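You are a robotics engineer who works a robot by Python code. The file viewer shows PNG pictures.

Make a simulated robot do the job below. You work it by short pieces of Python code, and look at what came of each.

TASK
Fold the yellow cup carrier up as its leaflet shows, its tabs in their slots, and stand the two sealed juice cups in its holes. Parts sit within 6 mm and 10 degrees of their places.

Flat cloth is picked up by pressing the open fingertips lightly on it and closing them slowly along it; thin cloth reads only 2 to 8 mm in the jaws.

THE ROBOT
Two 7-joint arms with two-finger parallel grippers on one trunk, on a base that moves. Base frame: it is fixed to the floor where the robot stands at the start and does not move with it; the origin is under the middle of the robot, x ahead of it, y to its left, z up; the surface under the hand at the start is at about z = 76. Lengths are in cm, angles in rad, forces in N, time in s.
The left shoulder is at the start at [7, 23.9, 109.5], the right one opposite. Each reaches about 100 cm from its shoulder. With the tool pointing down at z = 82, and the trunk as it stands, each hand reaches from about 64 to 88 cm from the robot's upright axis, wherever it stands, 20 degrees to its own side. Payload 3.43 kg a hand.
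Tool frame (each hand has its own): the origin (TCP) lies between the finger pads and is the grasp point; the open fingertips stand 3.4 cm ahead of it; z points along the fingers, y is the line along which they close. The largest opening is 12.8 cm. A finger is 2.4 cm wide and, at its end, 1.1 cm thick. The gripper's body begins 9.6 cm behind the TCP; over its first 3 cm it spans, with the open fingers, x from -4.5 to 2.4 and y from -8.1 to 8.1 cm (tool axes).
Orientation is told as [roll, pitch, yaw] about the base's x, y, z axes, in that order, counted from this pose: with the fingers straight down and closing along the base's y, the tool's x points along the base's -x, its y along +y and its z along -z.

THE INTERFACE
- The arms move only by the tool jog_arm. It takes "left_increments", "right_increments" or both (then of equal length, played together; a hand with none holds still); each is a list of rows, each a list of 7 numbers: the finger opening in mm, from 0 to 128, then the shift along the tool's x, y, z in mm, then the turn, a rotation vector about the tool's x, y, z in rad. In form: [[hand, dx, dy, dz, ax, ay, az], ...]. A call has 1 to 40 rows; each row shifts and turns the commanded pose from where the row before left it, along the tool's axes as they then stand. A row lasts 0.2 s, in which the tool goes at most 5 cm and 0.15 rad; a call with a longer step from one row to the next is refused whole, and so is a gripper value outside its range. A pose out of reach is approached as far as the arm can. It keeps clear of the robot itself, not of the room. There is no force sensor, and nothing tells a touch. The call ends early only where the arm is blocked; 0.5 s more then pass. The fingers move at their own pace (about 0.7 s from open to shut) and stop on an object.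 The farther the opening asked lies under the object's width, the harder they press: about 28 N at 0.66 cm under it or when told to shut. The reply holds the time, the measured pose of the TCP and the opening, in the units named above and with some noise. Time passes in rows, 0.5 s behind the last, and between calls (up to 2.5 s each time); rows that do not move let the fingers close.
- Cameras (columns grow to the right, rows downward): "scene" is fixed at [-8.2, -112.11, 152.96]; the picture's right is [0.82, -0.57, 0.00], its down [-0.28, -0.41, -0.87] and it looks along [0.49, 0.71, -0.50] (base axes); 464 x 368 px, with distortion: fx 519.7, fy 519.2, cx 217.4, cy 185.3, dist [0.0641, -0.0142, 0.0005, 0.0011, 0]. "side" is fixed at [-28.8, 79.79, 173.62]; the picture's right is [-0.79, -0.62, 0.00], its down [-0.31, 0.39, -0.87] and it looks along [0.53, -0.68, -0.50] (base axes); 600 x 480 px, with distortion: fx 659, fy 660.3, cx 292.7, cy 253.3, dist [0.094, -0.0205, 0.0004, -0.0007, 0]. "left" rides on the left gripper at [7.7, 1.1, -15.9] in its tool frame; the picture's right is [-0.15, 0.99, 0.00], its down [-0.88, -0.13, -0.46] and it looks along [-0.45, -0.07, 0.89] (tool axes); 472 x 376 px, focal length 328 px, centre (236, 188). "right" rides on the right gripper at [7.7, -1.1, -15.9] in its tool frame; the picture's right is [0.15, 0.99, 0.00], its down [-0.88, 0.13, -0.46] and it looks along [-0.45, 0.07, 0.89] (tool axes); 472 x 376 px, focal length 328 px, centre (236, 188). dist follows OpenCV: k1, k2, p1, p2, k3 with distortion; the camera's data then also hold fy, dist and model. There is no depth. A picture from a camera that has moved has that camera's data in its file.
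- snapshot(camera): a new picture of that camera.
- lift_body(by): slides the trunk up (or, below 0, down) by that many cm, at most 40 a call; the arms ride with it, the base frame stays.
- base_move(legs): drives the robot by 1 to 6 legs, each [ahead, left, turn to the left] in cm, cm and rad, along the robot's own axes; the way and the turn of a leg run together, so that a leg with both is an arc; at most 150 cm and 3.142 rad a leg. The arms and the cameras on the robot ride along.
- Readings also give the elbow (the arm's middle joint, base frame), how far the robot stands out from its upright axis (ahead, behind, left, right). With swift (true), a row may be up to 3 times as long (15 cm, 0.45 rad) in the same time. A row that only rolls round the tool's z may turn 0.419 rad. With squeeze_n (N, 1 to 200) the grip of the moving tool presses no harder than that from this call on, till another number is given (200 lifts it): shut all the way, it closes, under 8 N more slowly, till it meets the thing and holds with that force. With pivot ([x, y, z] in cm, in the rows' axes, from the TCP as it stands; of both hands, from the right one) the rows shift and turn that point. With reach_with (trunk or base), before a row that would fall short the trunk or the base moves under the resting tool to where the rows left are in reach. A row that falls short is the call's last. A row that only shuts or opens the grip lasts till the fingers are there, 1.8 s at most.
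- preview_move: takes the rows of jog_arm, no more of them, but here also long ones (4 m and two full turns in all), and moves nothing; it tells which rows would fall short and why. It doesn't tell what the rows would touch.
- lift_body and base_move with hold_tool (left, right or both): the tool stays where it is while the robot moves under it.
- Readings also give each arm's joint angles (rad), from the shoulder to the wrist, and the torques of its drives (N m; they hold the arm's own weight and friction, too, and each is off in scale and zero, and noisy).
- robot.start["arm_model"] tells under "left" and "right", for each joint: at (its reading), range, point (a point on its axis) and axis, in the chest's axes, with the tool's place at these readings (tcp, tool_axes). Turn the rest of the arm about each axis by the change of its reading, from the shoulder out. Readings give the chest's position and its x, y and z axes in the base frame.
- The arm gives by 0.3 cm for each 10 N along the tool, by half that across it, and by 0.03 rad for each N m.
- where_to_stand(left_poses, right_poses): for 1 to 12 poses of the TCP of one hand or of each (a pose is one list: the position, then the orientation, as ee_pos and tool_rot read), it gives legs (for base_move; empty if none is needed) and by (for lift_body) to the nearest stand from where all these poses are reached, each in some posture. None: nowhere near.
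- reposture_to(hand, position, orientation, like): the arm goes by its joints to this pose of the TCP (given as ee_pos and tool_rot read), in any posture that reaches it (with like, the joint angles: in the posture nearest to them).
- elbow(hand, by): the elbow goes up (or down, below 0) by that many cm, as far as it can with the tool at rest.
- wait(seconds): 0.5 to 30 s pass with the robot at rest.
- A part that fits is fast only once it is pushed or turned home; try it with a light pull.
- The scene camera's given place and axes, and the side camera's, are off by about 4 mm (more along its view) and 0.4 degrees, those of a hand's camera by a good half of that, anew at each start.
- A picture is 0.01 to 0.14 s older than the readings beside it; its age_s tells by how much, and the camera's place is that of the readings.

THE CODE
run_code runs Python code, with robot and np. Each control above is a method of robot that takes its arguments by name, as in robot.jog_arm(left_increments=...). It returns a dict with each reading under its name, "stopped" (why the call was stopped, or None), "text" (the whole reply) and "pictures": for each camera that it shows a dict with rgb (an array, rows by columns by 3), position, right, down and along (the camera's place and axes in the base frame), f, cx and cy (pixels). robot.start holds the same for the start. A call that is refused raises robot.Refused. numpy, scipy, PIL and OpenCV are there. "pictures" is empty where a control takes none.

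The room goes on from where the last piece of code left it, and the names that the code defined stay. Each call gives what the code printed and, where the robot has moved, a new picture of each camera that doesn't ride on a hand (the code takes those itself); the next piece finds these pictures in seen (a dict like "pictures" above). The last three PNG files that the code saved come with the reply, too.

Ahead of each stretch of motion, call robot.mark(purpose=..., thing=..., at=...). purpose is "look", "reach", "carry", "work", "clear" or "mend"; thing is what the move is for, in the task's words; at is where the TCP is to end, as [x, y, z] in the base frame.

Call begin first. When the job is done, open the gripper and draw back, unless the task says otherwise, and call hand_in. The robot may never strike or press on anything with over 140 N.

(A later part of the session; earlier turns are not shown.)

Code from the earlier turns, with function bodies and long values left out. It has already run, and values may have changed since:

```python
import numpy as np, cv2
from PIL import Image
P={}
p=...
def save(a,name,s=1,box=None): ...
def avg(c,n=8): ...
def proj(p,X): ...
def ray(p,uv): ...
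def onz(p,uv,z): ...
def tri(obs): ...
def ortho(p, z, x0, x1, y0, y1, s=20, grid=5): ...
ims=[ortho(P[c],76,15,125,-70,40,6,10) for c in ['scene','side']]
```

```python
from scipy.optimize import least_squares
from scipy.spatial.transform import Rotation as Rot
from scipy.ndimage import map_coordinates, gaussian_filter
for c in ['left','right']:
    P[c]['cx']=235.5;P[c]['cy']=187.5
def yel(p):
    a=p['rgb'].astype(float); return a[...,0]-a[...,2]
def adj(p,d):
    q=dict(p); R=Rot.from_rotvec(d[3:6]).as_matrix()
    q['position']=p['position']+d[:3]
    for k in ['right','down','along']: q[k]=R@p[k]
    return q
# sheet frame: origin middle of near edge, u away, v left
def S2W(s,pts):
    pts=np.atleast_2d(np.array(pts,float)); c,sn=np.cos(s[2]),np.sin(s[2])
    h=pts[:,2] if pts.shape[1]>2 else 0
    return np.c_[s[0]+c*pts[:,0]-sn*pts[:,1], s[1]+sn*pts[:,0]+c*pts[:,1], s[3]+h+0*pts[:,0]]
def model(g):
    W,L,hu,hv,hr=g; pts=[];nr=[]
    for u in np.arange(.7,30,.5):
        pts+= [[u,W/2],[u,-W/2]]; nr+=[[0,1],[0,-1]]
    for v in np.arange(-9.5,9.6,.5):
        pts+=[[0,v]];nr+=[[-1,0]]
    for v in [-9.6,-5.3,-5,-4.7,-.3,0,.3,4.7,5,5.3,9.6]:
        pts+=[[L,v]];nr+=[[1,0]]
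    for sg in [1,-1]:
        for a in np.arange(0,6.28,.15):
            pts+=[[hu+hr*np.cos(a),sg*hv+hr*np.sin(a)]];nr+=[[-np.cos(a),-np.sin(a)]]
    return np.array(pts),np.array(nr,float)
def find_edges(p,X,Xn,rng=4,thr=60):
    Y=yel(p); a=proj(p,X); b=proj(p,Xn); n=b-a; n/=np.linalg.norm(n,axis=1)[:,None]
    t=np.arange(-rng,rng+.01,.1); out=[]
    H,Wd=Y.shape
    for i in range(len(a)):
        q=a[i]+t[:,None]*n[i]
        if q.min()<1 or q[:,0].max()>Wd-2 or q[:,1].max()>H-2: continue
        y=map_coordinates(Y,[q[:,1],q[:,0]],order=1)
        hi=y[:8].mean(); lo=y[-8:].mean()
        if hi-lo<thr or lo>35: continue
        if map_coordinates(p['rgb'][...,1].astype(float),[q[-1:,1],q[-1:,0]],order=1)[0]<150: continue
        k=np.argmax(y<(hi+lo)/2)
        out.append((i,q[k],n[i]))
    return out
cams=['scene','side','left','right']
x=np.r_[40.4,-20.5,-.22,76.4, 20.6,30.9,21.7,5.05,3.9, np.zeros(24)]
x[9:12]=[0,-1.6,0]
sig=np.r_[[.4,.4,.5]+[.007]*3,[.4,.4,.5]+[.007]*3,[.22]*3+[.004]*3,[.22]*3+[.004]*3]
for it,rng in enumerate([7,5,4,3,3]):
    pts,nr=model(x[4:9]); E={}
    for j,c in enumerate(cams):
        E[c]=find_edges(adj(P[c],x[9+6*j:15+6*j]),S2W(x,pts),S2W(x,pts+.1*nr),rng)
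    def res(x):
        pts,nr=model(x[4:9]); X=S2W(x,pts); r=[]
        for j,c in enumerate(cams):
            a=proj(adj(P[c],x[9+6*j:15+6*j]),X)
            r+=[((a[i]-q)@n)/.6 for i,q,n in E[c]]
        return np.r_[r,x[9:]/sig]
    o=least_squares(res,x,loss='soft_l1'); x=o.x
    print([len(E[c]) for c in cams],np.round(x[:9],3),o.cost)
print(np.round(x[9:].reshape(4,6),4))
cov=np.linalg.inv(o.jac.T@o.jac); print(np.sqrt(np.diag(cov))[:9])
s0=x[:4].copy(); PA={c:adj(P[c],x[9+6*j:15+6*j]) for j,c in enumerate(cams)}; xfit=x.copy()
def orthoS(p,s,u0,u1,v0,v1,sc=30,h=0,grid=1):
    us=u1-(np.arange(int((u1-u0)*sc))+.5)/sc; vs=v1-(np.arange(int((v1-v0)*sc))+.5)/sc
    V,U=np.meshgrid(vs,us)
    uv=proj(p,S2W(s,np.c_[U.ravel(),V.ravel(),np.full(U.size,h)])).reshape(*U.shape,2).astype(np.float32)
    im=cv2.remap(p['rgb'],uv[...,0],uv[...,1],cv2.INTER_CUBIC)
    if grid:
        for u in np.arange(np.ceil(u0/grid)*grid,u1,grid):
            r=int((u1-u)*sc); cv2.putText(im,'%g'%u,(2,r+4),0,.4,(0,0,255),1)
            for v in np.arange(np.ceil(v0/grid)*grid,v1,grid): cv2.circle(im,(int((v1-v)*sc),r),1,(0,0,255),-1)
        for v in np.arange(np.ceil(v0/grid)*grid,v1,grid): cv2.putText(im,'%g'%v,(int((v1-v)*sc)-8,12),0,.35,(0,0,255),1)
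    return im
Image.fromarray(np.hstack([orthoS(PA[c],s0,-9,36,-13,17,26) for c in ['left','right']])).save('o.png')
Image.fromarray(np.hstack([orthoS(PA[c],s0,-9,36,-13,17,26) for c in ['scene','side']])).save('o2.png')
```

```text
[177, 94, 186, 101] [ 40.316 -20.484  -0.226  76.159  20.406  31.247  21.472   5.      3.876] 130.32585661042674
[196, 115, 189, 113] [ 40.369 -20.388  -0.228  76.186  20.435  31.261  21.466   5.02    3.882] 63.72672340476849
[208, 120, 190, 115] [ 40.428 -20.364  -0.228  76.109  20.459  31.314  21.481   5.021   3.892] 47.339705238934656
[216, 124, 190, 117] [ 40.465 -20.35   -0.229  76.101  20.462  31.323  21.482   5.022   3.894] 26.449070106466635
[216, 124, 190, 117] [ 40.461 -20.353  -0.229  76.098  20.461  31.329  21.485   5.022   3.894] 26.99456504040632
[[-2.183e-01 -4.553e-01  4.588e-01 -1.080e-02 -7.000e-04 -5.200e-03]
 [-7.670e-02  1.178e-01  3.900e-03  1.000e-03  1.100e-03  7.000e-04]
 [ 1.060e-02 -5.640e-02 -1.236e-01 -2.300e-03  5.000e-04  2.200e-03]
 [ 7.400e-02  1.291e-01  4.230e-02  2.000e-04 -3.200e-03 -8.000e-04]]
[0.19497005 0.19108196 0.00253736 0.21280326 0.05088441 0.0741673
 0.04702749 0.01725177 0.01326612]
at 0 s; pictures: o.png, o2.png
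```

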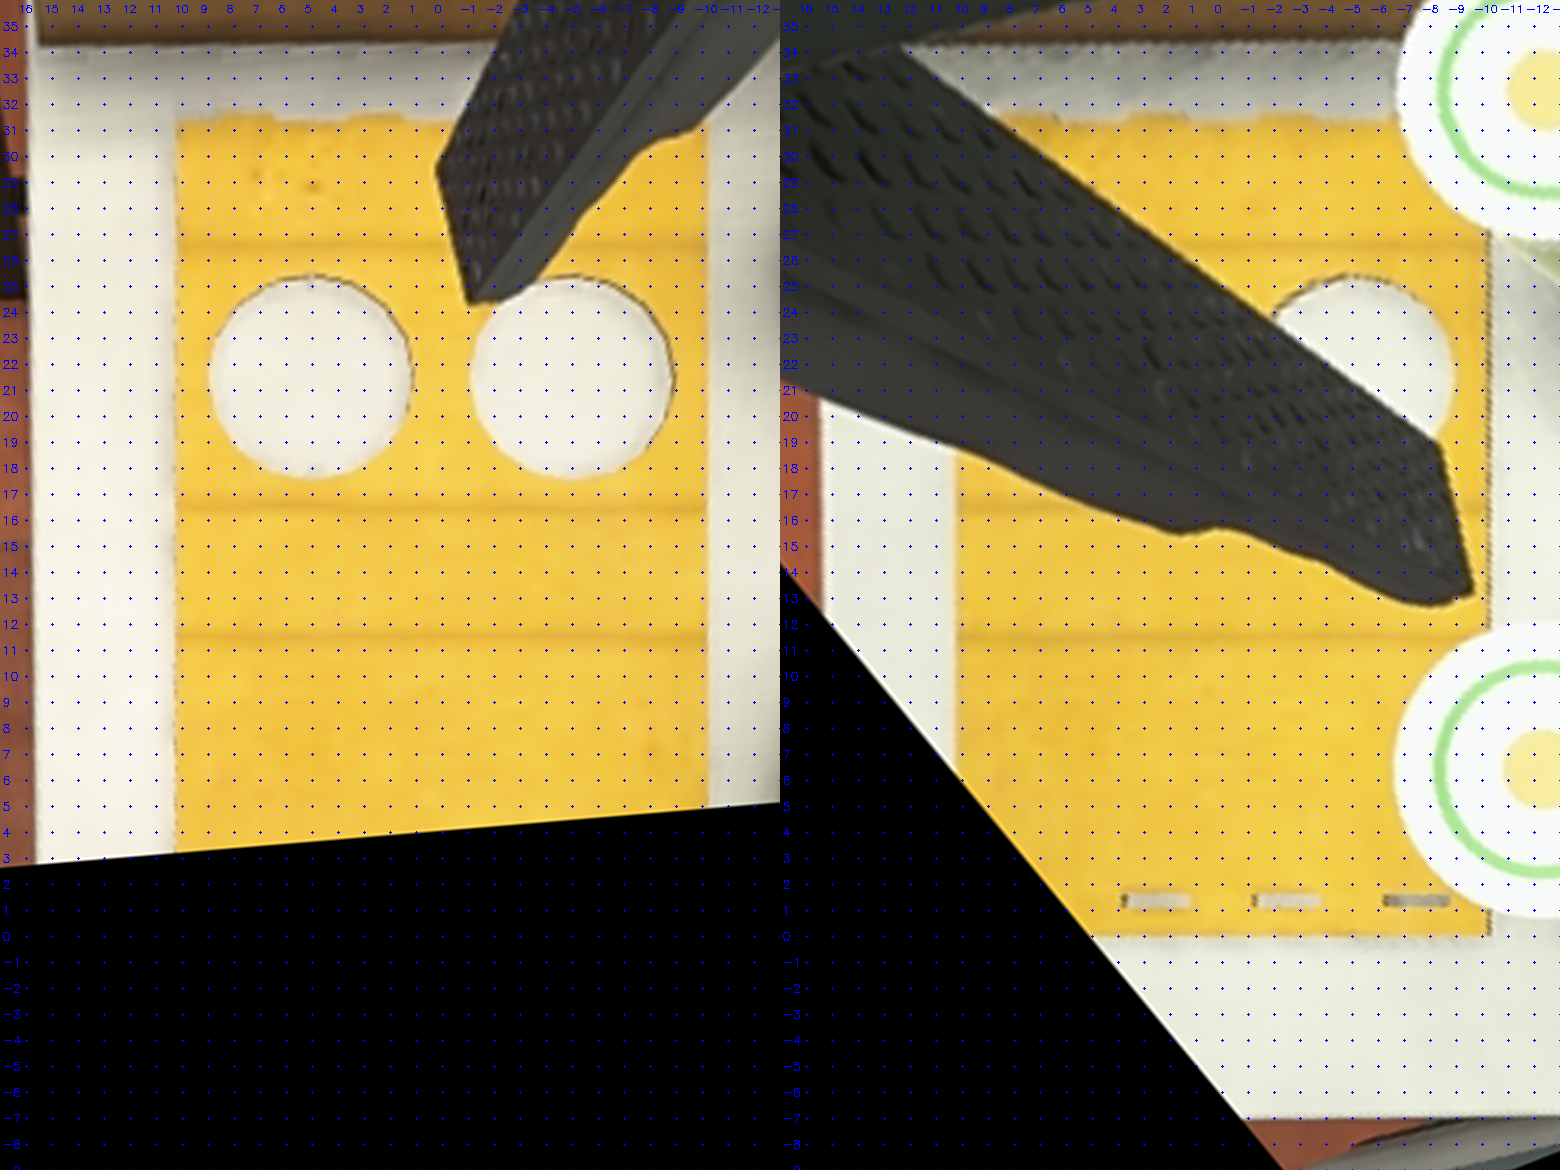

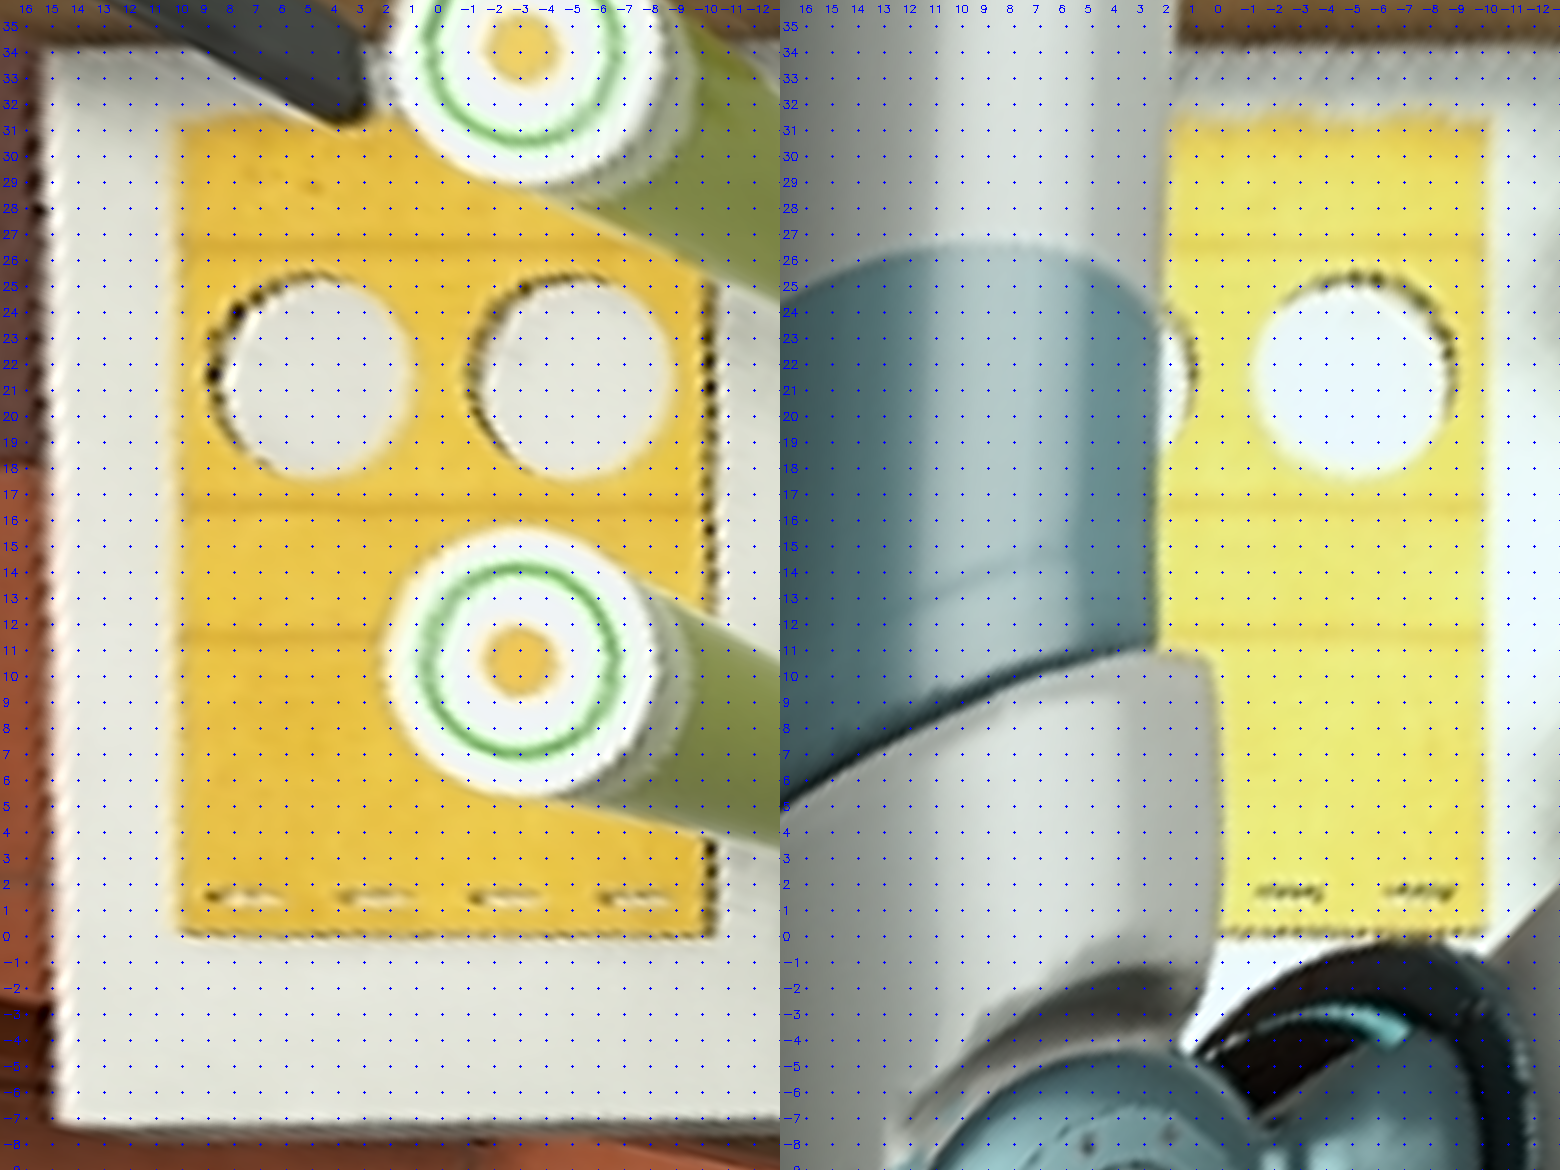

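```python
def W2S(s,X):
    X=np.atleast_2d(X); c,sn=np.cos(s[2]),np.sin(s[2]); d=X[:,:2]-s[:2]
    return np.c_[c*d[:,0]+sn*d[:,1],-sn*d[:,0]+c*d[:,1],X[:,2]-s[3]]
def dot(p,uv,r=9):
    a=p['rgb'].astype(float); u,v=int(uv[0]),int(uv[1]); w=(a[...,0]-a[...,2])[v-r:v+r+1,u-r:u+r+1]
    w=np.clip(w-0.4*w.max(),0,None)
    n,lab=cv2.connectedComponents((w>0).astype(np.uint8)); w=w*(lab==lab[r,r])
    yy,xx=np.mgrid[-r:r+1,-r:r+1]; return np.array([u+(w*xx).sum()/w.sum(),v+(w*yy).sum()/w.sum()])
cupobs={'near':[('scene',(208,242),7),('side',(361,282),7),('right',(347,107),14)],'far':[('scene',(291,222),7),('side',(308,250),7),('right',(274,240),12)]}
CUP={}
for k,ob in cupobs.items():
    X,e=tri([(PA[c],dot(PA[c],uv,r)) for c,uv,r in ob]); CUP[k]=X
    print(k,X.round(2),e,W2S(s0,X).round(2))
ims=[]
for k in CUP:
    u,v,h=W2S(s0,CUP[k])[0]
    ims.append(np.hstack([orthoS(PA[c],s0,u-7,u+7,v-7,v+7,30,h) for c in ['right','scene','side']]))
Image.fromarray(np.vstack(ims)).save('o.png')
AM=robot.start['arm_model']
def FK(side,q,full=False):
    m=AM[side]; R=np.eye(3); t=np.zeros(3); pts=[]
    for i in range(7):
        p=np.array(m['point'][i]); a=np.array(m['axis'][i]); a=a/np.linalg.norm(a)
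        pts.append(R@p+t)
        Ri=Rot.from_rotvec(a*(q[i]-m['at'][i])).as_matrix()
        t=R@(p-Ri@p)+t; R=R@Ri
    pos=R@np.array(m['tcp'])+t; Rt=R@np.array(m['tool_axes']).T
    return (pos,Rt,np.array(pts)) if full else (pos,Rt)
R0=np.diag([-1.,1,-1])
def rpy2R(r): return Rot.from_euler('xyz',r).as_matrix()@R0
def R2rpy(R): return Rot.from_matrix(R@R0.T).as_euler('xyz')
print(FK('left',robot.start['left_joint angles']))
for nm,a,b in [('ledge top L',(140+487/4,50+452/4),None)]:
    d=ray(PA['scene'],a)
    for z in [80,82,84,86]: print(z,W2S(s0,onz(PA['scene'],a,z)).round(1))
```

```text
near [ 41.91 -37.81  86.91] [array([ 0.1, -0.1]), array([0.2, 0.1]), array([0.1, 0.3])] [[  5.37 -16.67  10.81]]
far [ 61.62 -42.53  86.9 ] [array([0.1, 0.1]), array([-0. , -0.1]), array([ 0.2, -0.2])] [[ 25.64 -16.8   10.8 ]]
(array([55.41820427, -9.9656785 , -3.55260883]), array([[-9.99997869e-01,  7.81206396e-04,  5.91514379e-03],
       [ 7.82070901e-04,  1.00000076e+00, -3.07607779e-03],
       [-5.91788142e-03, -3.07090155e-03, -9.99999234e-01]]))
80 [[38.2 23.3  3.9]]
82 [[36.5 20.   5.9]]
84 [[34.7 16.6  7.9]]
86 [[32.9 13.2  9.9]]
at 0 s; pictures: o.png
```

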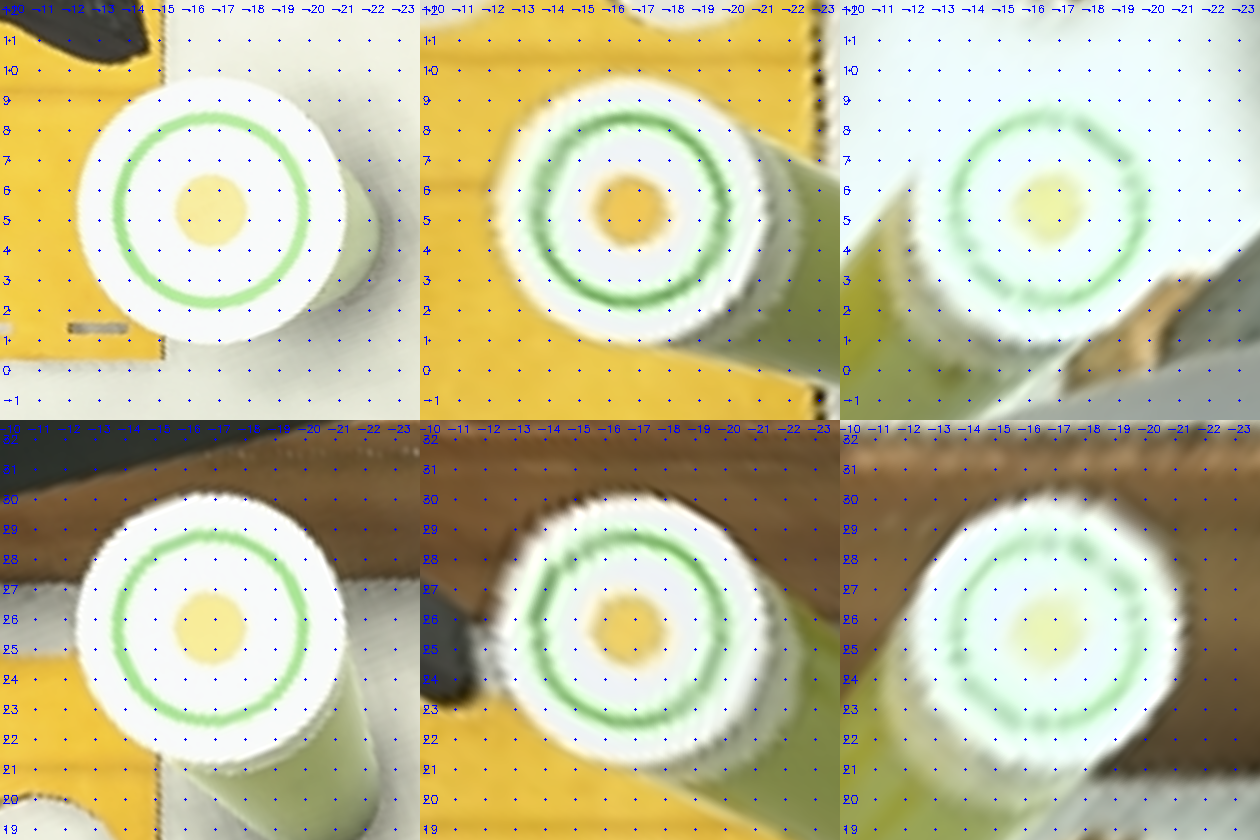

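```python
C1,L1,L2,L3,TAB,TH=11.55,4.87,10.18,4.73,.27,.27
def axes(s):
    c,sn=np.cos(s[2]),np.sin(s[2]); return np.array([c,sn,0]),np.array([-sn,c,0]),np.array([0,0,1.])
def chain(t):
    a=np.cumsum(np.radians(t)); d=np.c_[np.cos(a),np.sin(a)]
    h1=np.array([C1,-TH/2]); h2=h1+L1*d[0]; h3=h2+L2*d[1]
    return h1,h2,h3,d[2],a[2]
def leftpose(s,t,sg=-1,g=2.3,depth=2.5):
    U,V,Z=axes(s); h1,h2,h3,d,a=chain(t); p=h3+g*d
    pos=S2W(s,[p[0],10.23-depth+3.4,p[1]])[0]
    x=sg*(d[0]*U+d[1]*Z); z=-V
    return pos,np.c_[x,np.cross(z,x),z]
def IK(side,pos,R,q0,chest,wreg=.02,lim=True):
    cp,cR=chest; pt=cR.T@(pos-cp); Rt=cR.T@R; rg=np.array(AM[side]['range'])
    def f(q):
        p,Rq=FK(side,q); return np.r_[(p-pt)/10,Rot.from_matrix(Rq@Rt.T).as_rotvec(),wreg*(q-q0)]
    lo,hi=rg[:,0]+.02,rg[:,1]-.02
    if not lim: lo[6]=-20;hi[6]=20
    o=least_squares(f,np.clip(q0,lo+1e-3,hi-1e-3),bounds=(lo,hi)); return o.x,np.linalg.norm(o.fun[:6])
def chest(x,y,hd,z): return np.array([x+.4,y-.2,z]),Rot.from_euler('z',hd).as_matrix()
def shifted(s,du,dv):
    t=s.copy(); t[:2]=S2W(s,[du,dv])[0,:2]; return t
keys=[(0,0,0),(30,10,5),(60,12,8),(90,12,10),(90,45,20),(90,65,45),(90,75,80),(90,90,90)]
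qL=np.array(robot.start['left_joint angles']); qR=np.array(robot.start['right_joint angles'])
np.set_printoptions(precision=2,suppress=True,linewidth=150)
s1=shifted(s0,-3,8.6)
for ch,nm in [(chest(0,0,0,109.5),'as is'),(chest(0,0,0,95),'low'),(chest(0,5,-.4,100),'turn')]:
  for sg in [-1,1]:
    print(nm,sg); q=qL.copy()
    for t in keys:
        pos,R=leftpose(s1,t,sg); q,e=IK('left',pos,R,q,ch,lim=False); q,e=IK('left',pos,R,q,ch,lim=False)
        print(t,q,round(e,3),ch[0]+ch[1]@FK('left',q,True)[2][3])
```

```text
as is -1
(0, 0, 0) [ 1.02 -0.02 -0.76  0.28 -0.91  1.57 -3.47] 0.0 [44.83 20.92 89.3 ]
(30, 10, 5) [ 0.85  0.18 -0.64  1.08 -1.03  1.35 -3.75] 0.0 [40.82 29.79 83.6 ]
(60, 12, 8) [ 0.72  0.27 -0.53  1.52 -1.12  1.28 -4.07] 0.0 [36.72 33.62 79.97]
(90, 12, 10) [ 0.54  0.32 -0.44  1.86 -1.21  1.25 -4.45] 0.0 [30.91 35.98 75.86]
(90, 45, 20) [ 0.34  0.31 -0.35  2.01 -1.27  1.31 -5.2 ] 0.0 [23.93 35.79 71.8 ]
(90, 65, 45) [ 0.22  0.26 -0.29  1.99 -1.32  1.4  -6.08] 0.0 [19.35 33.96 69.57]
(90, 75, 80) [ 0.19  0.2  -0.24  1.92 -1.35  1.48 -6.94] 0.0 [18.13 31.63 68.71]
(90, 90, 90) [ 0.17  0.17 -0.22  1.84 -1.37  1.53 -7.45] 0.0 [17.49 30.36 68.32]
as is 1
(0, 0, 0) [ 1.04 -0.   -0.95  0.28 -0.72  1.55 -0.35] 0.0 [44.98 21.2  89.55]
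(30, 10, 5) [ 0.9   0.24 -0.8   1.08 -0.87  1.27 -0.67] 0.0 [41.66 31.92 85.34]
(60, 12, 8) [ 0.78  0.35 -0.68  1.52 -0.99  1.17 -0.99] 0.0 [37.68 36.71 82.2 ]
(90, 12, 10) [ 0.6   0.42 -0.58  1.86 -1.1   1.12 -1.37] 0.0 [31.99 39.73 78.27]
(90, 45, 20) [ 0.39  0.41 -0.47  2.01 -1.2   1.18 -2.11] 0.0 [25.07 39.7  73.81]
(90, 65, 45) [ 0.26  0.35 -0.39  1.99 -1.25  1.28 -2.98] 0.0 [20.37 37.6  71.  ]
(90, 75, 80) [ 0.21  0.28 -0.33  1.92 -1.3   1.38 -3.82] 0.0 [18.93 34.82 69.66]
(90, 90, 90) [ 0.19  0.24 -0.3   1.84 -1.32  1.43 -4.33] 0.0 [18.17 33.21 69.04]
low -1
(0, 0, 0) [ 0.97  0.13 -0.64  0.92 -1.01  1.39 -2.98] 0.0 [43.9  27.67 73.25]
(30, 10, 5) [ 0.97  0.17 -0.52  1.26 -1.1   1.34 -3.43] 0.0 [43.64 29.78 73.27]
(60, 12, 8) [ 0.89  0.22 -0.43  1.62 -1.18  1.3  -3.74] 0.0 [41.72 31.84 70.9 ]
(90, 12, 10) [ 0.76  0.25 -0.34  1.95 -1.25  1.29 -4.09] 0.0 [38.21 33.27 66.93]
(90, 45, 20) [ 0.58  0.23 -0.25  2.15 -1.3   1.35 -4.78] 0.0 [32.75 32.74 61.71]
(90, 65, 45) [ 0.44  0.18 -0.19  2.18 -1.34  1.44 -5.64] 0.0 [27.93 30.89 58.1 ]
(90, 75, 80) [ 0.38  0.12 -0.15  2.14 -1.37  1.52 -6.5 ] 0.0 [25.86 28.56 56.66]
(90, 90, 90) [ 0.33  0.09 -0.13  2.09 -1.39  1.57 -7.02] 0.0 [24.22 27.38 55.77]
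low 1
(0, 0, 0) [ 1.17  0.27 -1.25  0.92 -0.4   1.2  -0.08] 0.0 [46.25 32.53 79.68]
(30, 10, 5) [ 1.18  0.38 -1.07  1.26 -0.58  1.07 -0.55] 0.0 [45.46 37.18 81.04]
(60, 12, 8) [ 1.12  0.49 -0.92  1.63 -0.73  0.95 -0.88] 0.0 [43.09 41.68 79.74]
(90, 12, 10) [ 0.99  0.57 -0.8   1.95 -0.89  0.86 -1.21] 0.0 [39.44 45.24 76.45]
(90, 45, 20) [ 0.77  0.58 -0.66  2.15 -1.05  0.89 -1.85] 0.0 [34.55 45.83 70.27]
(90, 65, 45) [ 0.58  0.52 -0.54  2.18 -1.15  1.01 -2.66] 0.0 [30.14 43.85 64.72]
(90, 75, 80) [ 0.48  0.43 -0.45  2.14 -1.2   1.13 -3.48] 0.0 [27.9  40.6  61.32]
(90, 90, 90) [ 0.42  0.38 -0.41  2.09 -1.23  1.21 -3.98] 0.0 [26.16 38.65 59.43]
turn -1
(0, 0, 0) [ 0.62  0.47 -0.3   1.31 -1.08  1.26 -2.88] 0.0 [46.16 31.8  70.36]
(30, 10, 5) [ 0.62  0.49 -0.19  1.61 -1.18  1.24 -3.33] 0.0 [46.47 32.69 70.92]
(60, 12, 8) [ 0.55  0.5  -0.09  1.93 -1.26  1.22 -3.66] 0.0 [44.66 34.12 69.55]
(90, 12, 10) [ 0.42  0.48  0.01  2.22 -1.33  1.21 -4.03] 0.0 [40.61 35.45 66.58]
(90, 45, 20) [ 0.22  0.4   0.1   2.38 -1.37  1.27 -4.79] 0.0 [33.6  35.42 62.39]
(90, 65, 45) [ 0.09  0.31  0.16  2.39 -1.39  1.35 -5.7 ] 0.0 [27.45 34.12 59.75]
(90, 75, 80) [ 0.05  0.24  0.19  2.33 -1.4   1.43 -6.58] 0.0 [24.97 32.06 58.69]
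(90, 90, 90) [ 0.02  0.19  0.2   2.27 -1.41  1.47 -7.11] 0.0 [23.16 30.95 58.15]
turn 1
(0, 0, 0) [ 1.31  0.8  -1.82  1.31 -2.84 -0.93 -3.72] 0.0 [55.49 38.67 91.06]
(30, 10, 5) [ 1.51  0.93 -1.85  1.61 -2.84 -0.77 -4.4 ] 0.0 [54.31 43.62 97.34]
(60, 12, 8) [ 1.61  1.07 -1.85  1.93 -2.84 -0.58 -4.97] 0.0 [ 51.4   48.74 100.05]
(90, 12, 10) [ 1.57  1.2  -1.8   2.22 -2.84 -0.4  -5.57] 0.0 [48.14 52.92 99.29]
(90, 45, 20) [ 1.33  1.26 -1.68  2.38 -2.84 -0.3  -6.47] 0.0 [45.92 54.96 95.68]
(90, 65, 45) [ 1.11  1.25 -1.6   2.39 -2.84 -0.29 -7.4 ] 0.0 [45.02 55.21 92.49]
(90, 75, 80) [ 1.04  1.22 -1.6   2.33 -2.84 -0.33 -8.24] 0.0 [45.19 54.64 91.  ]
(90, 90, 90) [ 0.99  1.2  -1.6   2.27 -2.84 -0.37 -8.73] 0.0 [45.4  53.99 89.62]
at 0 s; pictures: none, as the robot has not moved
```

```python
def tool(r,side): return np.array(r[side+'_ee_pos'],float),rpy2R(r[side+'_tool_rot'])
def toolview(p,pos,R,xpl,y0,y1,z0,z1,sc=50):
    ys=y0+(np.arange(int((y1-y0)*sc))+.5)/sc; zs=z1-(np.arange(int((z1-z0)*sc))+.5)/sc
    Y,Z=np.meshgrid(ys,zs); X=pos+np.c_[np.full(Y.size,xpl),Y.ravel(),Z.ravel()]@R.T
    uv=proj(p,X).reshape(*Y.shape,2).astype(np.float32); im=cv2.remap(p['rgb'],uv[...,0],uv[...,1],cv2.INTER_CUBIC)
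    im=(255*(im/255.)**.6).astype(np.uint8)
    for z in np.arange(np.ceil(z0),z1):
        cv2.putText(im,'%g'%z,(2,int((z1-z)*sc)+4),0,.4,(0,0,255),1)
        for y in np.arange(np.ceil(y0),y1): cv2.circle(im,(int((y-y0)*sc),int((z1-z)*sc)),2,(0,0,255),-1)
    for y in np.arange(np.ceil(y0),y1): cv2.putText(im,'%g'%y,(int((y-y0)*sc)-6,12),0,.4,(0,0,255),1)
    return im
ims=[]
for c in ['right','left']:
    pos,R=tool(robot.start,c); ims.append(toolview(P[c],pos,R,1.2,-10,10,-6,4.5,60))
Image.fromarray(np.vstack(ims)).save('o.png')
save(P['scene']['rgb'],'s.png',8,(190,60,310,220))
```

```text
at 0 s; pictures: o.png, s.png
```

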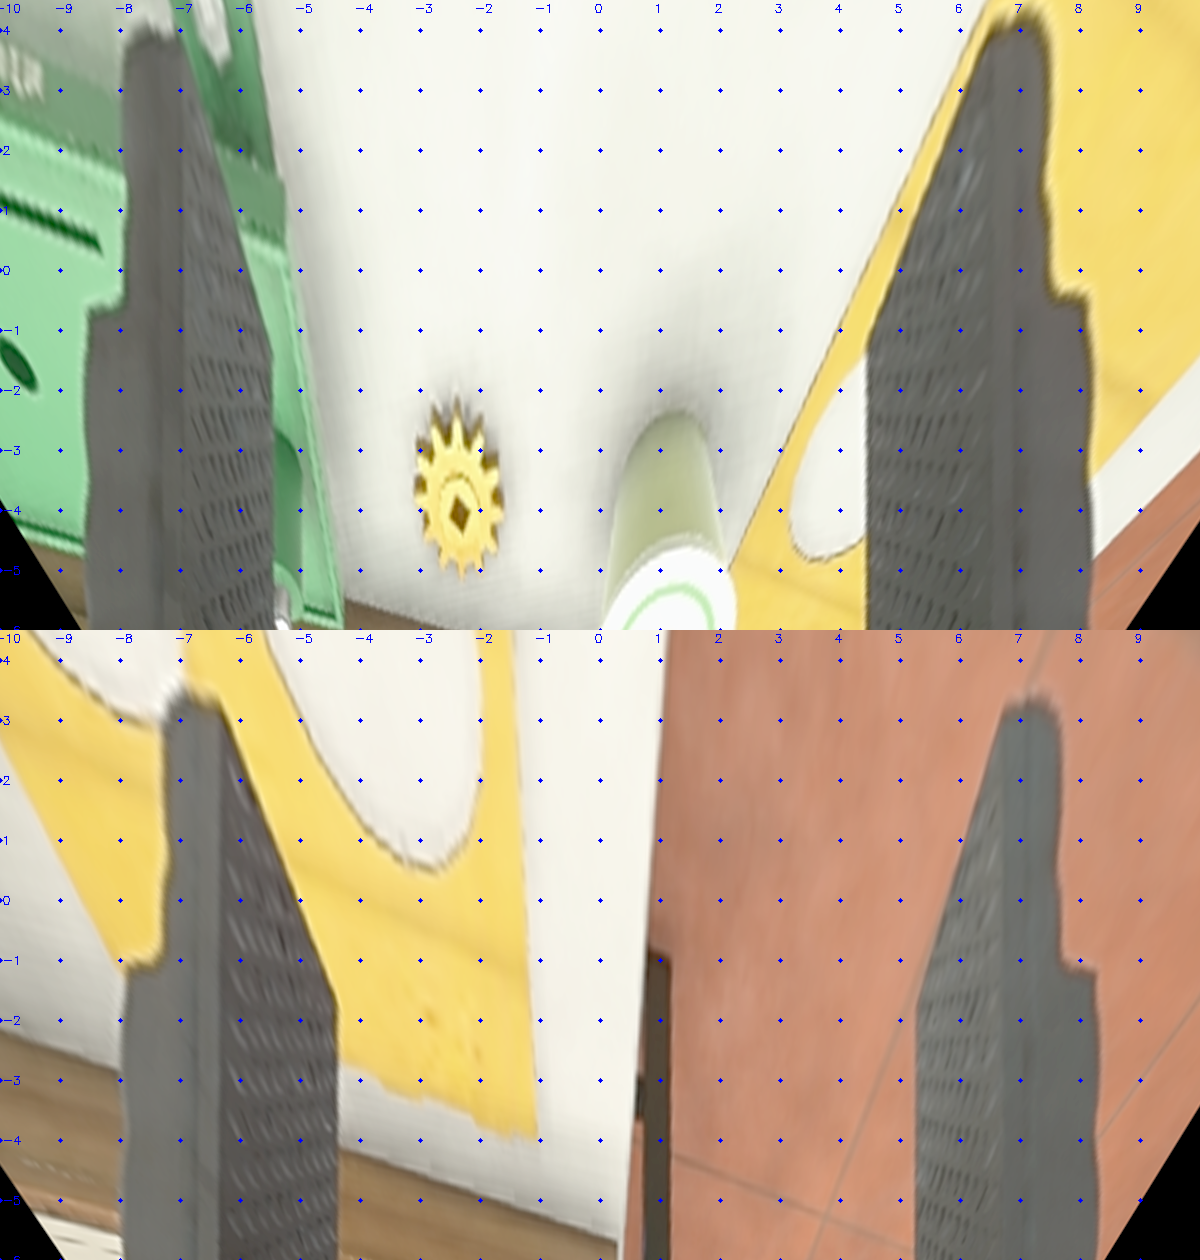

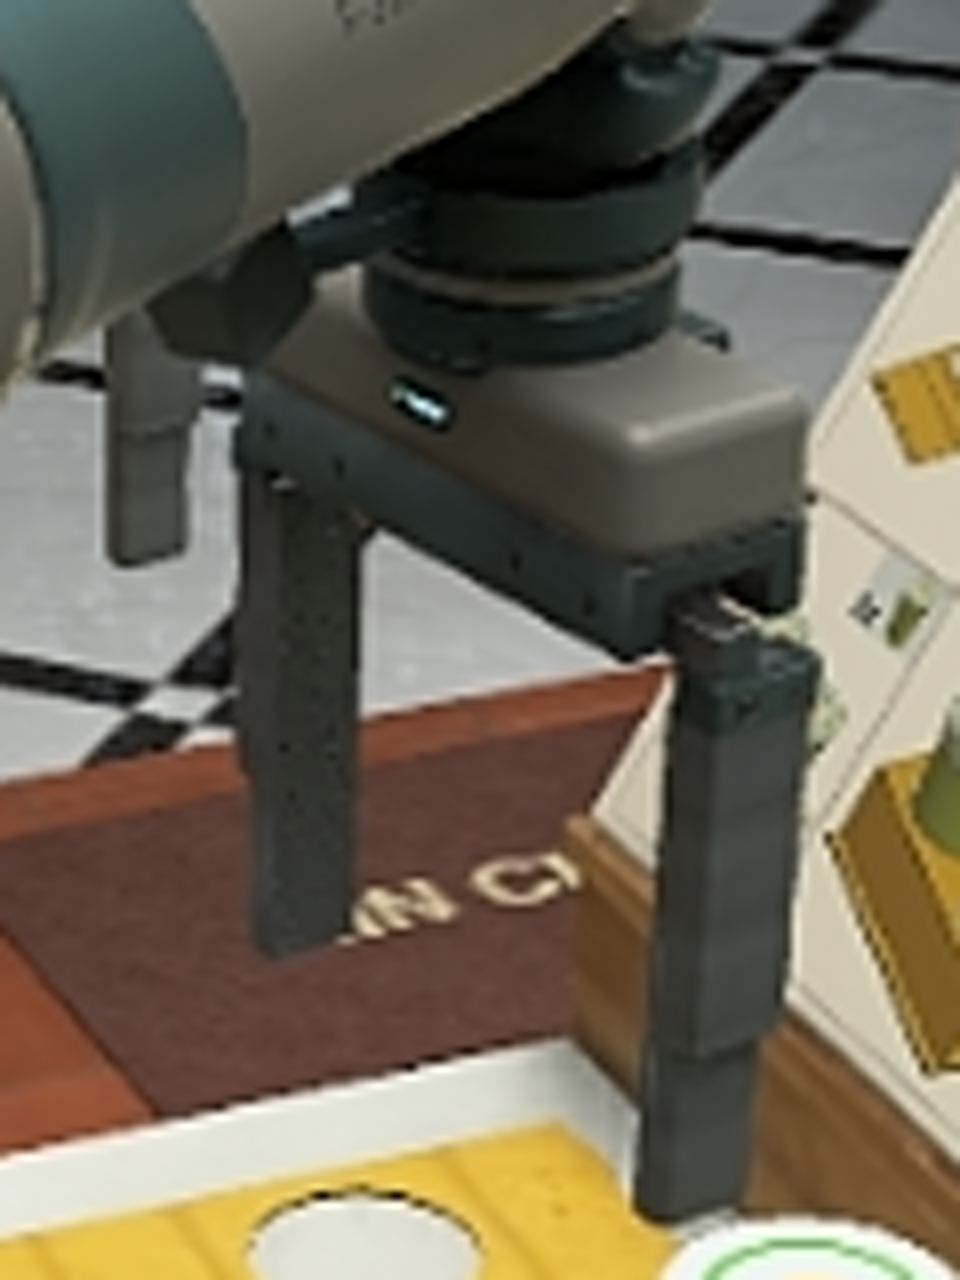

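```python
from scipy.spatial.transform import Slerp
def read(n=6):
    rs=[robot.snapshot(camera='scene') for i in range(n)]; o={}
    for k in rs[0]:
        if k in('stopped','text','pictures'): continue
        try: o[k]=np.mean([r[k] for r in rs],0)
        except Exception: pass
    for sd in ['left','right']:
        o[sd]=(o[sd+'_ee_pos'],Rot.from_matrix([rpy2R(r[sd+'_tool_rot']) for r in rs]).mean().as_matrix())
    o['sd']=np.std([r['right_ee_pos'] for r in rs],0)
    return o
rd=read(8); print(rd['sd'],rd['left'][0],rd['right'][0],rd['time'])
CMD={sd:(rd[sd][0].copy(),rd[sd][1].copy()) for sd in ['left','right']}; WID={'left':128.,'right':128.}
def mkrows(start,poses):
    p,R=start; rows=[]
    for q,Q,w in poses:
        rows.append([float(w)]+[float(a) for a in 10*R.T@(q-p)]+[float(a) for a in Rot.from_matrix(R.T@Q).as_rotvec()]); p,R=q,Q
    return rows
def gpts(side,w):
    w=w/20; pts=[]
    for sg in [1,-1]:
        for z in np.arange(3.4,-9.7,-1.1):
            for x in [-1.2,1.2]:
                for y in [w,w+(1.1 if z>-.9 else 1.65)]: pts.append([x,sg*y,z])
    for z in np.linspace(-9.6,-16,5):
        for y in np.linspace(-8.1,8.1,12):
            for x in np.linspace(-4.5,2.4,4): pts.append([x,y,z])
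    for z in np.linspace(-16,-29,7):
        for a in np.arange(0,6.28,.5): pts.append([5*np.cos(a),5*np.sin(a),z])
    for x in [5,10]:
        for y in [-3.5,0,3.5]:
            for z in [-15,-20]: pts.append([x,y,z])
    return np.array(pts)
def cupclear(side,pose,cups=None):
    p,R,w=pose; X=p+gpts(side,w)@R.T; out=[]
    for c in (cups or CUP.values()):
        r=np.linalg.norm(X[:,:2]-c[:2],axis=1); dz=X[:,2]-c[2]
        rad=np.where(dz>-1,4.5,4.2+dz*.12)
        out.append(np.min(np.hypot(np.clip(r-rad,0,None),np.clip(dz,0,None))))
    return np.round(out+[X[:,2].min()-75.83],2)
def Rdown(s,yaw=0): return Rot.from_euler('z',s[2]+yaw).as_matrix()@R0
def holdpose(s,a=36,psi=20,u=5.5,d=1.0,h=0):
    U,V,Z=axes(s)
    R=Rot.from_rotvec(Z*-np.radians(psi)).as_matrix()@Rot.from_rotvec(U*np.radians(90-a)).as_matrix()@Rdown(s)
    c=S2W(s,[u,-10.23+d,h])[0]
    return c-R@np.array([0,-1.08,3.4]),R
s1=shifted(s0,-5,8.5)
for a,psi,u in [(36,20,5.5),(36,25,5.5),(38,25,5),(36,30,5.5)]:
    p,R=holdpose(s1,a,psi,u); print(a,psi,u,R[:,2],cupclear('right',(p,R,0)),'wrist',p-23.6*R[:,2])
    for z in [109.5,105]:
        ch=chest(0,0,0,z); q,e=IK('right',p,R,qR,ch); q,e=IK('right',p,R,q,ch); print(q,round(e,3),ch[0]+FK('right',q,True)[2][3])
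p,R=holdpose(s1,36,25,5.5)
pd=S2W(s0,[9,-1.5,3.4])[0]
rows=mkrows(CMD['right'],[(pd+[0,0,15],Rdown(s0),110),(pd,Rdown(s0),110),(S2W(s1,[9,-1.5,3.4])[0],Rdown(s0),110),(p,R,0)])
print(robot.preview_move(right_increments=rows)['text'])
```

```text
Traceback (most recent call last):
  File "code8", line 13, in <module>
    rd=read(8); print(rd['sd'],rd['left'][0],rd['right'][0],rd['time'])
  File "code8", line 10, in read
    o[sd]=(o[sd+'_ee_pos'],Rot.from_matrix([rpy2R(r[sd+'_tool_rot']) for r in rs]).mean().as_matrix())
           ~^^^^^^^^^^^^^^
KeyError: 'left_ee_pos'
at 0 s; pictures: none, as the robot has not moved
```

```python
r=robot.snapshot(camera='right'); print(r.keys(), r['text'])
print(np.std([robot.snapshot(camera='right')['pictures']['right']['position'] for i in range(6)],0))
r=robot.preview_move(right_increments=[[128,0,0,0,0,0,0]]); print(r.keys(), r['text'])
print([m for m in dir(robot) if not m.startswith('_')])
```

```text
dict_keys(['stopped', 'text', 'taken', 'pictures']) taken
[0. 0. 0.]
dict_keys(['stopped', 'text', 'every row is in reach', 'pictures']) every row is in reach
['Refused', 'start']
at 0 s; pictures: scene, side
```

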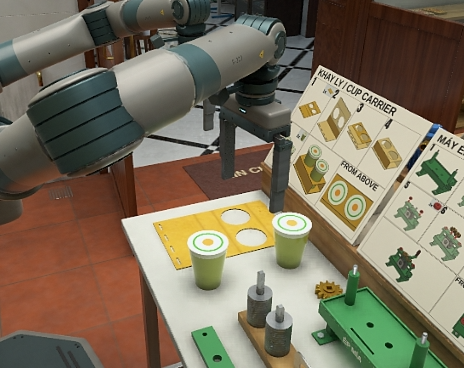

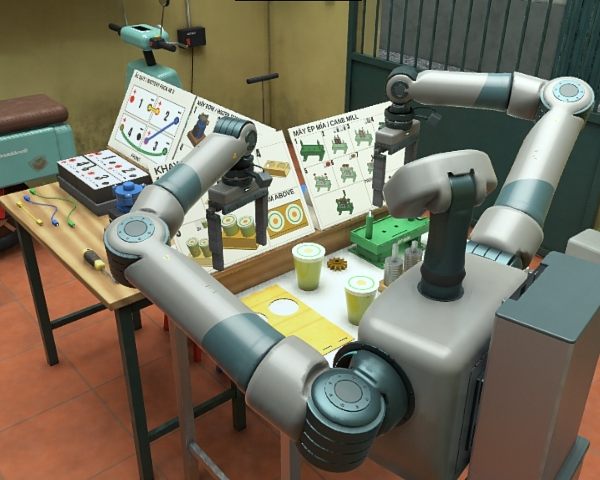

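```python
CMD={sd:tool(robot.start,sd) for sd in ['left','right']}; WID={'left':128.,'right':128.}
def mkrows(start,poses):
    p,R=start; rows=[]
    for q,Q,w in poses:
        rows.append([float(w)]+[float(a) for a in 10*R.T@(q-p)]+[float(a) for a in Rot.from_matrix(R.T@Q).as_rotvec()]); p,R=q,Q
    return rows
def gpts(side,w):
    w=w/20; pts=[]
    for sg in [1,-1]:
        for z in np.arange(3.4,-9.7,-1.1):
            for x in [-1.2,1.2]:
                for y in [w,w+(1.1 if z>-.9 else 1.65)]: pts.append([x,sg*y,z])
    for z in np.linspace(-9.6,-16,5):
        for y in np.linspace(-8.1,8.1,12):
            for x in np.linspace(-4.5,2.4,4): pts.append([x,y,z])
    for z in np.linspace(-16,-29,7):
        for a in np.arange(0,6.28,.5): pts.append([5*np.cos(a),5*np.sin(a),z])
    for x in [5,10]:
        for y in [-3.5,0,3.5]:
            for z in [-15,-20]: pts.append([x,y,z])
    return np.array(pts)
def cupclear(side,pose,cups=None):
    p,R,w=pose; X=p+gpts(side,w)@R.T; out=[]
    for c in (cups or CUP.values()):
        r=np.linalg.norm(X[:,:2]-c[:2],axis=1); dz=X[:,2]-c[2]
        rad=np.where(dz>-1,4.5,4.2+dz*.12)
        out.append(np.min(np.hypot(np.clip(r-rad,0,None),np.clip(dz,0,None))))
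    return np.round(out+[X[:,2].min()-75.83],2)
def Rdown(s,yaw=0): return Rot.from_euler('z',s[2]+yaw).as_matrix()@R0
def holdpose(s,a=36,psi=20,u=5.5,d=1.0,h=0):
    U,V,Z=axes(s)
    R=Rot.from_rotvec(Z*-np.radians(psi)).as_matrix()@Rot.from_rotvec(U*np.radians(90-a)).as_matrix()@Rdown(s)
    c=S2W(s,[u,-10.23+d,h])[0]
    return c-R@np.array([0,-1.08,3.4]),R
s1=shifted(s0,-5,8.5)
for a,psi,u in [(36,20,5.5),(36,25,5.5),(38,25,5),(36,30,5.5)]:
    p,R=holdpose(s1,a,psi,u); print(a,psi,u,R[:,2],cupclear('right',(p,R,0)),'wrist',p-23.6*R[:,2])
    for z in [109.5,105]:
        ch=chest(0,0,0,z); q,e=IK('right',p,R,qR,ch); q,e=IK('right',p,R,q,ch); print(q,round(e,3),ch[0]+FK('right',q,True)[2][3])
p,R=holdpose(s1,36,25,5.5)
pd=S2W(s0,[9,-1.5,3.4])[0]
rows=mkrows(CMD['right'],[(pd+[0,0,15],Rdown(s0),110),(pd,Rdown(s0),110),(S2W(s1,[9,-1.5,3.4])[0],Rdown(s0),110),(p,R,0)])
print(robot.preview_move(right_increments=rows)['text'])
```

```text
36 20 5.5 [ 0.44  0.68 -0.59] [ 1.09 20.16  0.25] wrist [ 29.2  -38.94  92.84]
[-0.29  0.87  0.08  2.49  1.25 -1.04  1.21] 0.007 [  2.47 -56.81  82.36]
[-0.23  1.04  0.07  2.49  1.43 -0.94  1.25] 0.091 [  5.42 -61.09  83.65]
36 25 5.5 [ 0.5   0.64 -0.59] [ 2.16 20.83  0.25] wrist [ 27.7  -37.87  92.84]
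[-0.32  0.84  0.1   2.49  1.24 -1.02  1.24] 0.07 [  1.41 -56.17  81.8 ]
[-0.26  1.02  0.09  2.49  1.43 -0.92  1.28] 0.159 [  4.58 -60.71  83.08]
38 25 5 [ 0.49  0.62 -0.62] [ 2.61 21.27  0.25] wrist [ 27.58 -37.28  93.57]
[-0.3   0.88  0.07  2.49  1.26 -1.02  1.26] 0.101 [  2.28 -57.26  82.96]
[-0.23  1.07  0.06  2.49  1.45 -0.92  1.3 ] 0.186 [  5.62 -61.62  84.59]
36 30 5.5 [ 0.55  0.59 -0.59] [ 3.21 21.45  0.25] wrist [ 26.29 -36.66  92.84]
[-0.35  0.81  0.12  2.49  1.23 -0.99  1.26] 0.134 [  0.29 -55.38  81.16]
[-0.29  1.    0.11  2.49  1.42 -0.9   1.31] 0.226 [  3.73 -60.23  82.41]
right hand would fall short: row 3, 4 (row 3: joint 1, 2 at its end (1 is at the shoulder); short by 3.5 cm and 0.0 rad; the last pose is in reach with the trunk moved by 5.0 cm; with reach_with the robot looks for a place from which the rows are in reach)
at 0 s; pictures: scene, side
```

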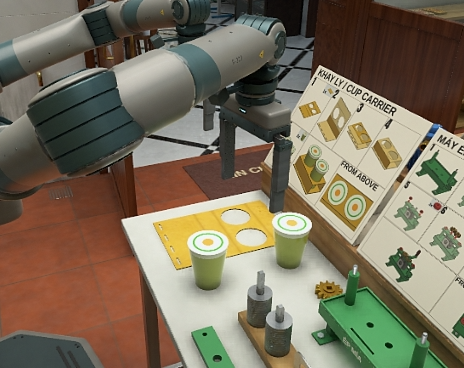

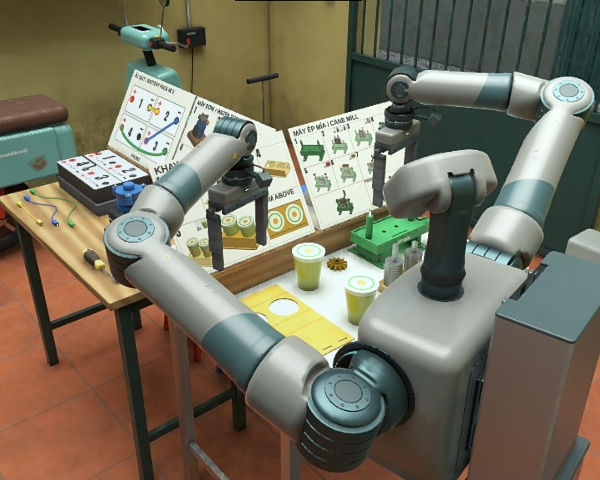

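```python
def IKm(side,pos,R,q0,ch,pref,w=.03):
    cp,cR=ch; pt=cR.T@(pos-cp); Rt=cR.T@R; rg=np.array(AM[side]['range'])
    def f(q):
        p,Rq=FK(side,q); return np.r_[(p-pt),10*Rot.from_matrix(Rq@Rt.T).as_rotvec(),w*(q-pref)[:3]]
    lo,hi=rg[:,0]+.02,rg[:,1]-.02; lo[6]=-20;hi[6]=20
    o=least_squares(f,np.clip(q0,lo+1e-3,hi-1e-3),bounds=(lo,hi)); return o.x,np.linalg.norm(o.fun[:6])
Rk=[('drag0',pd,Rdown(s0)),('drag1',S2W(s1,[9,-1.5,3.4])[0],Rdown(s0)),('hold',*holdpose(s1,37,25,5.5)),('far',CUP['far'],Rdown(s0,1.2)),('holeL',S2W(s0,[6.5,6.5,11])[0],Rdown(s0,1.2)),('near',CUP['near'],Rdown(s0,1.2))]
for st in [(0,0,-.45,109.5),(0,10,-.35,109.5),(2,12,-.3,109.5)]:
    ch=chest(*st); print(st); q=qR.copy()
    for nm,p,R in Rk:
        q,e=IKm('right',p,R,q,ch,np.array([.2,1.4,.2,0,0,0,0])); print('  ',nm,q,round(e,2),ch[0]+ch[1]@FK('right',q,True)[2][3])
    q=qL.copy()
    for t in [keys[0],keys[3],keys[5],keys[7]]:
        p,R=leftpose(s1,t); q,e=IKm('left',p,R,q,ch,np.array([1.2,.7,-1.2,0,0,0,0])); print('  ',t,q,round(e,2),ch[0]+ch[1]@FK('left',q,True)[2][3])
Image.fromarray(np.hstack([ortho(PA['scene'],z,-30,70,-50,50,6,10) for z in [0,30]])).save('o.png')
Image.fromarray(np.hstack([ortho(PA['side'],z,-30,110,-50,60,5,10) for z in [0,30]])).save('o2.png')
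```

```text
(0, 0, -0.45, 109.5)
   drag0 [-1.13  2.55  0.78  2.17  1.4  -0.33  1.37] 10.06 [ 17.25 -59.21 123.29]
   drag1 [-1.13  2.55  0.82  2.29  1.24 -0.27  1.6 ] 13.94 [ 17.28 -59.15 123.39]
   hold [-1.13  2.55  0.54  2.32  2.54  0.17  0.53] 4.25 [ 16.93 -59.63 122.71]
   far [-1.13  2.55  0.85  1.72  1.79 -0.52 -0.43] 7.31 [ 17.31 -59.1  123.48]
   holeL [-1.13  2.55  0.98  2.24  1.47 -0.37  0.25] 11.07 [ 17.39 -58.91 123.83]
   near [-1.13  2.55  1.    2.01  1.78 -1.1  -0.16] 0.49 [ 17.4  -58.88 123.89]
   (0, 0, 0) [ 0.88  0.89 -1.36  1.26 -0.02  1.02 -3.67] 0.0 [51.36 36.75 91.27]
   (90, 12, 10) [ 0.95  1.37 -1.4   2.23  0.13  0.52 -5.66] 0.0 [ 43.73  51.62 103.03]
   (90, 65, 45) [ 0.77  1.36 -1.58  2.29  0.33  0.51 -7.72] 0.0 [ 42.33  52.21 100.81]
   (90, 90, 90) [ 0.71  1.28 -1.61  2.14  0.33  0.59 -9.01] 0.0 [43.43 50.32 97.59]
(0, 10, -0.35, 109.5)
   drag0 [-1.13  2.55  0.75  2.    1.67 -0.67  1.12] 3.16 [ 23.03 -47.29 123.21]
   drag1 [-1.13  2.55  0.77  2.18  1.49 -0.51  1.39] 5.68 [ 23.05 -47.25 123.27]
   hold [-1.13  2.3   0.35  2.22  1.56  0.23  1.31] 0.0 [ 14.   -53.54 119.62]
   far [-1.13  2.55  0.77  1.42  2.03 -0.86 -0.74] 3.08 [ 23.04 -47.26 123.25]
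   holeL [-1.13  2.55  1.    2.09  1.71 -0.81  0.06] 3.75 [ 23.18 -46.87 123.91]
   near [-0.85  2.5   0.48  1.94  2.01 -0.88 -0.5 ] 0.0 [ 16.68 -47.31 130.93]
   (0, 0, 0) [ 0.95  0.57 -1.33  1.09 -0.18  0.96 -3.55] 0.0 [51.19 38.64 88.06]
   (90, 12, 10) [ 0.99  0.98 -1.33  2.14 -0.28  0.32 -5.22] 0.0 [47.79 54.13 95.51]
   (90, 65, 45) [ 0.82  1.   -1.49  2.23  0.12  0.24 -7.42] 0.0 [44.78 55.76 92.07]
   (90, 90, 90) [ 0.77  0.95 -1.52  2.08  0.16  0.35 -8.76] 0.0 [44.44 54.4  89.72]
(2, 12, -0.3, 109.5)
   drag0 [-1.13  2.55  0.74  1.99  1.71 -0.86  1.12] 0.77 [ 27.85 -44.1  123.2 ]
   drag1 [-1.13  2.55  0.78  2.19  1.54 -0.68  1.4 ] 3.08 [ 27.88 -44.04 123.29]
   hold [-1.06  2.13  0.27  2.25  1.29  0.18  1.49] 0.0 [ 12.21 -53.48 118.64]
   far [-1.13  2.55  0.72  1.32  2.11 -1.05 -0.83] 0.96 [ 27.82 -44.15 123.12]
   holeL [-1.13  2.55  1.02  2.09  1.75 -1.02  0.09] 1.41 [ 27.98 -43.64 123.96]
   near [-0.78  2.36  0.43  2.    1.93 -0.92 -0.49] 0.0 [ 16.09 -47.84 129.91]
   (0, 0, 0) [ 0.95  0.49 -1.33  1.1  -0.22  0.92 -3.52] 0.0 [52.01 39.82 87.28]
   (90, 12, 10) [ 0.99  0.87 -1.34  2.15 -0.49  0.27 -5.03] 0.0 [49.52 54.48 93.66]
   (90, 65, 45) [ 0.83  0.89 -1.49  2.24 -0.05  0.17 -7.26] 0.0 [46.06 56.24 89.68]
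   (90, 90, 90) [ 0.77  0.85 -1.52  2.08  0.06  0.28 -8.67] 0.0 [45.38 55.15 87.52]
at 0 s; pictures: o.png, o2.png
```

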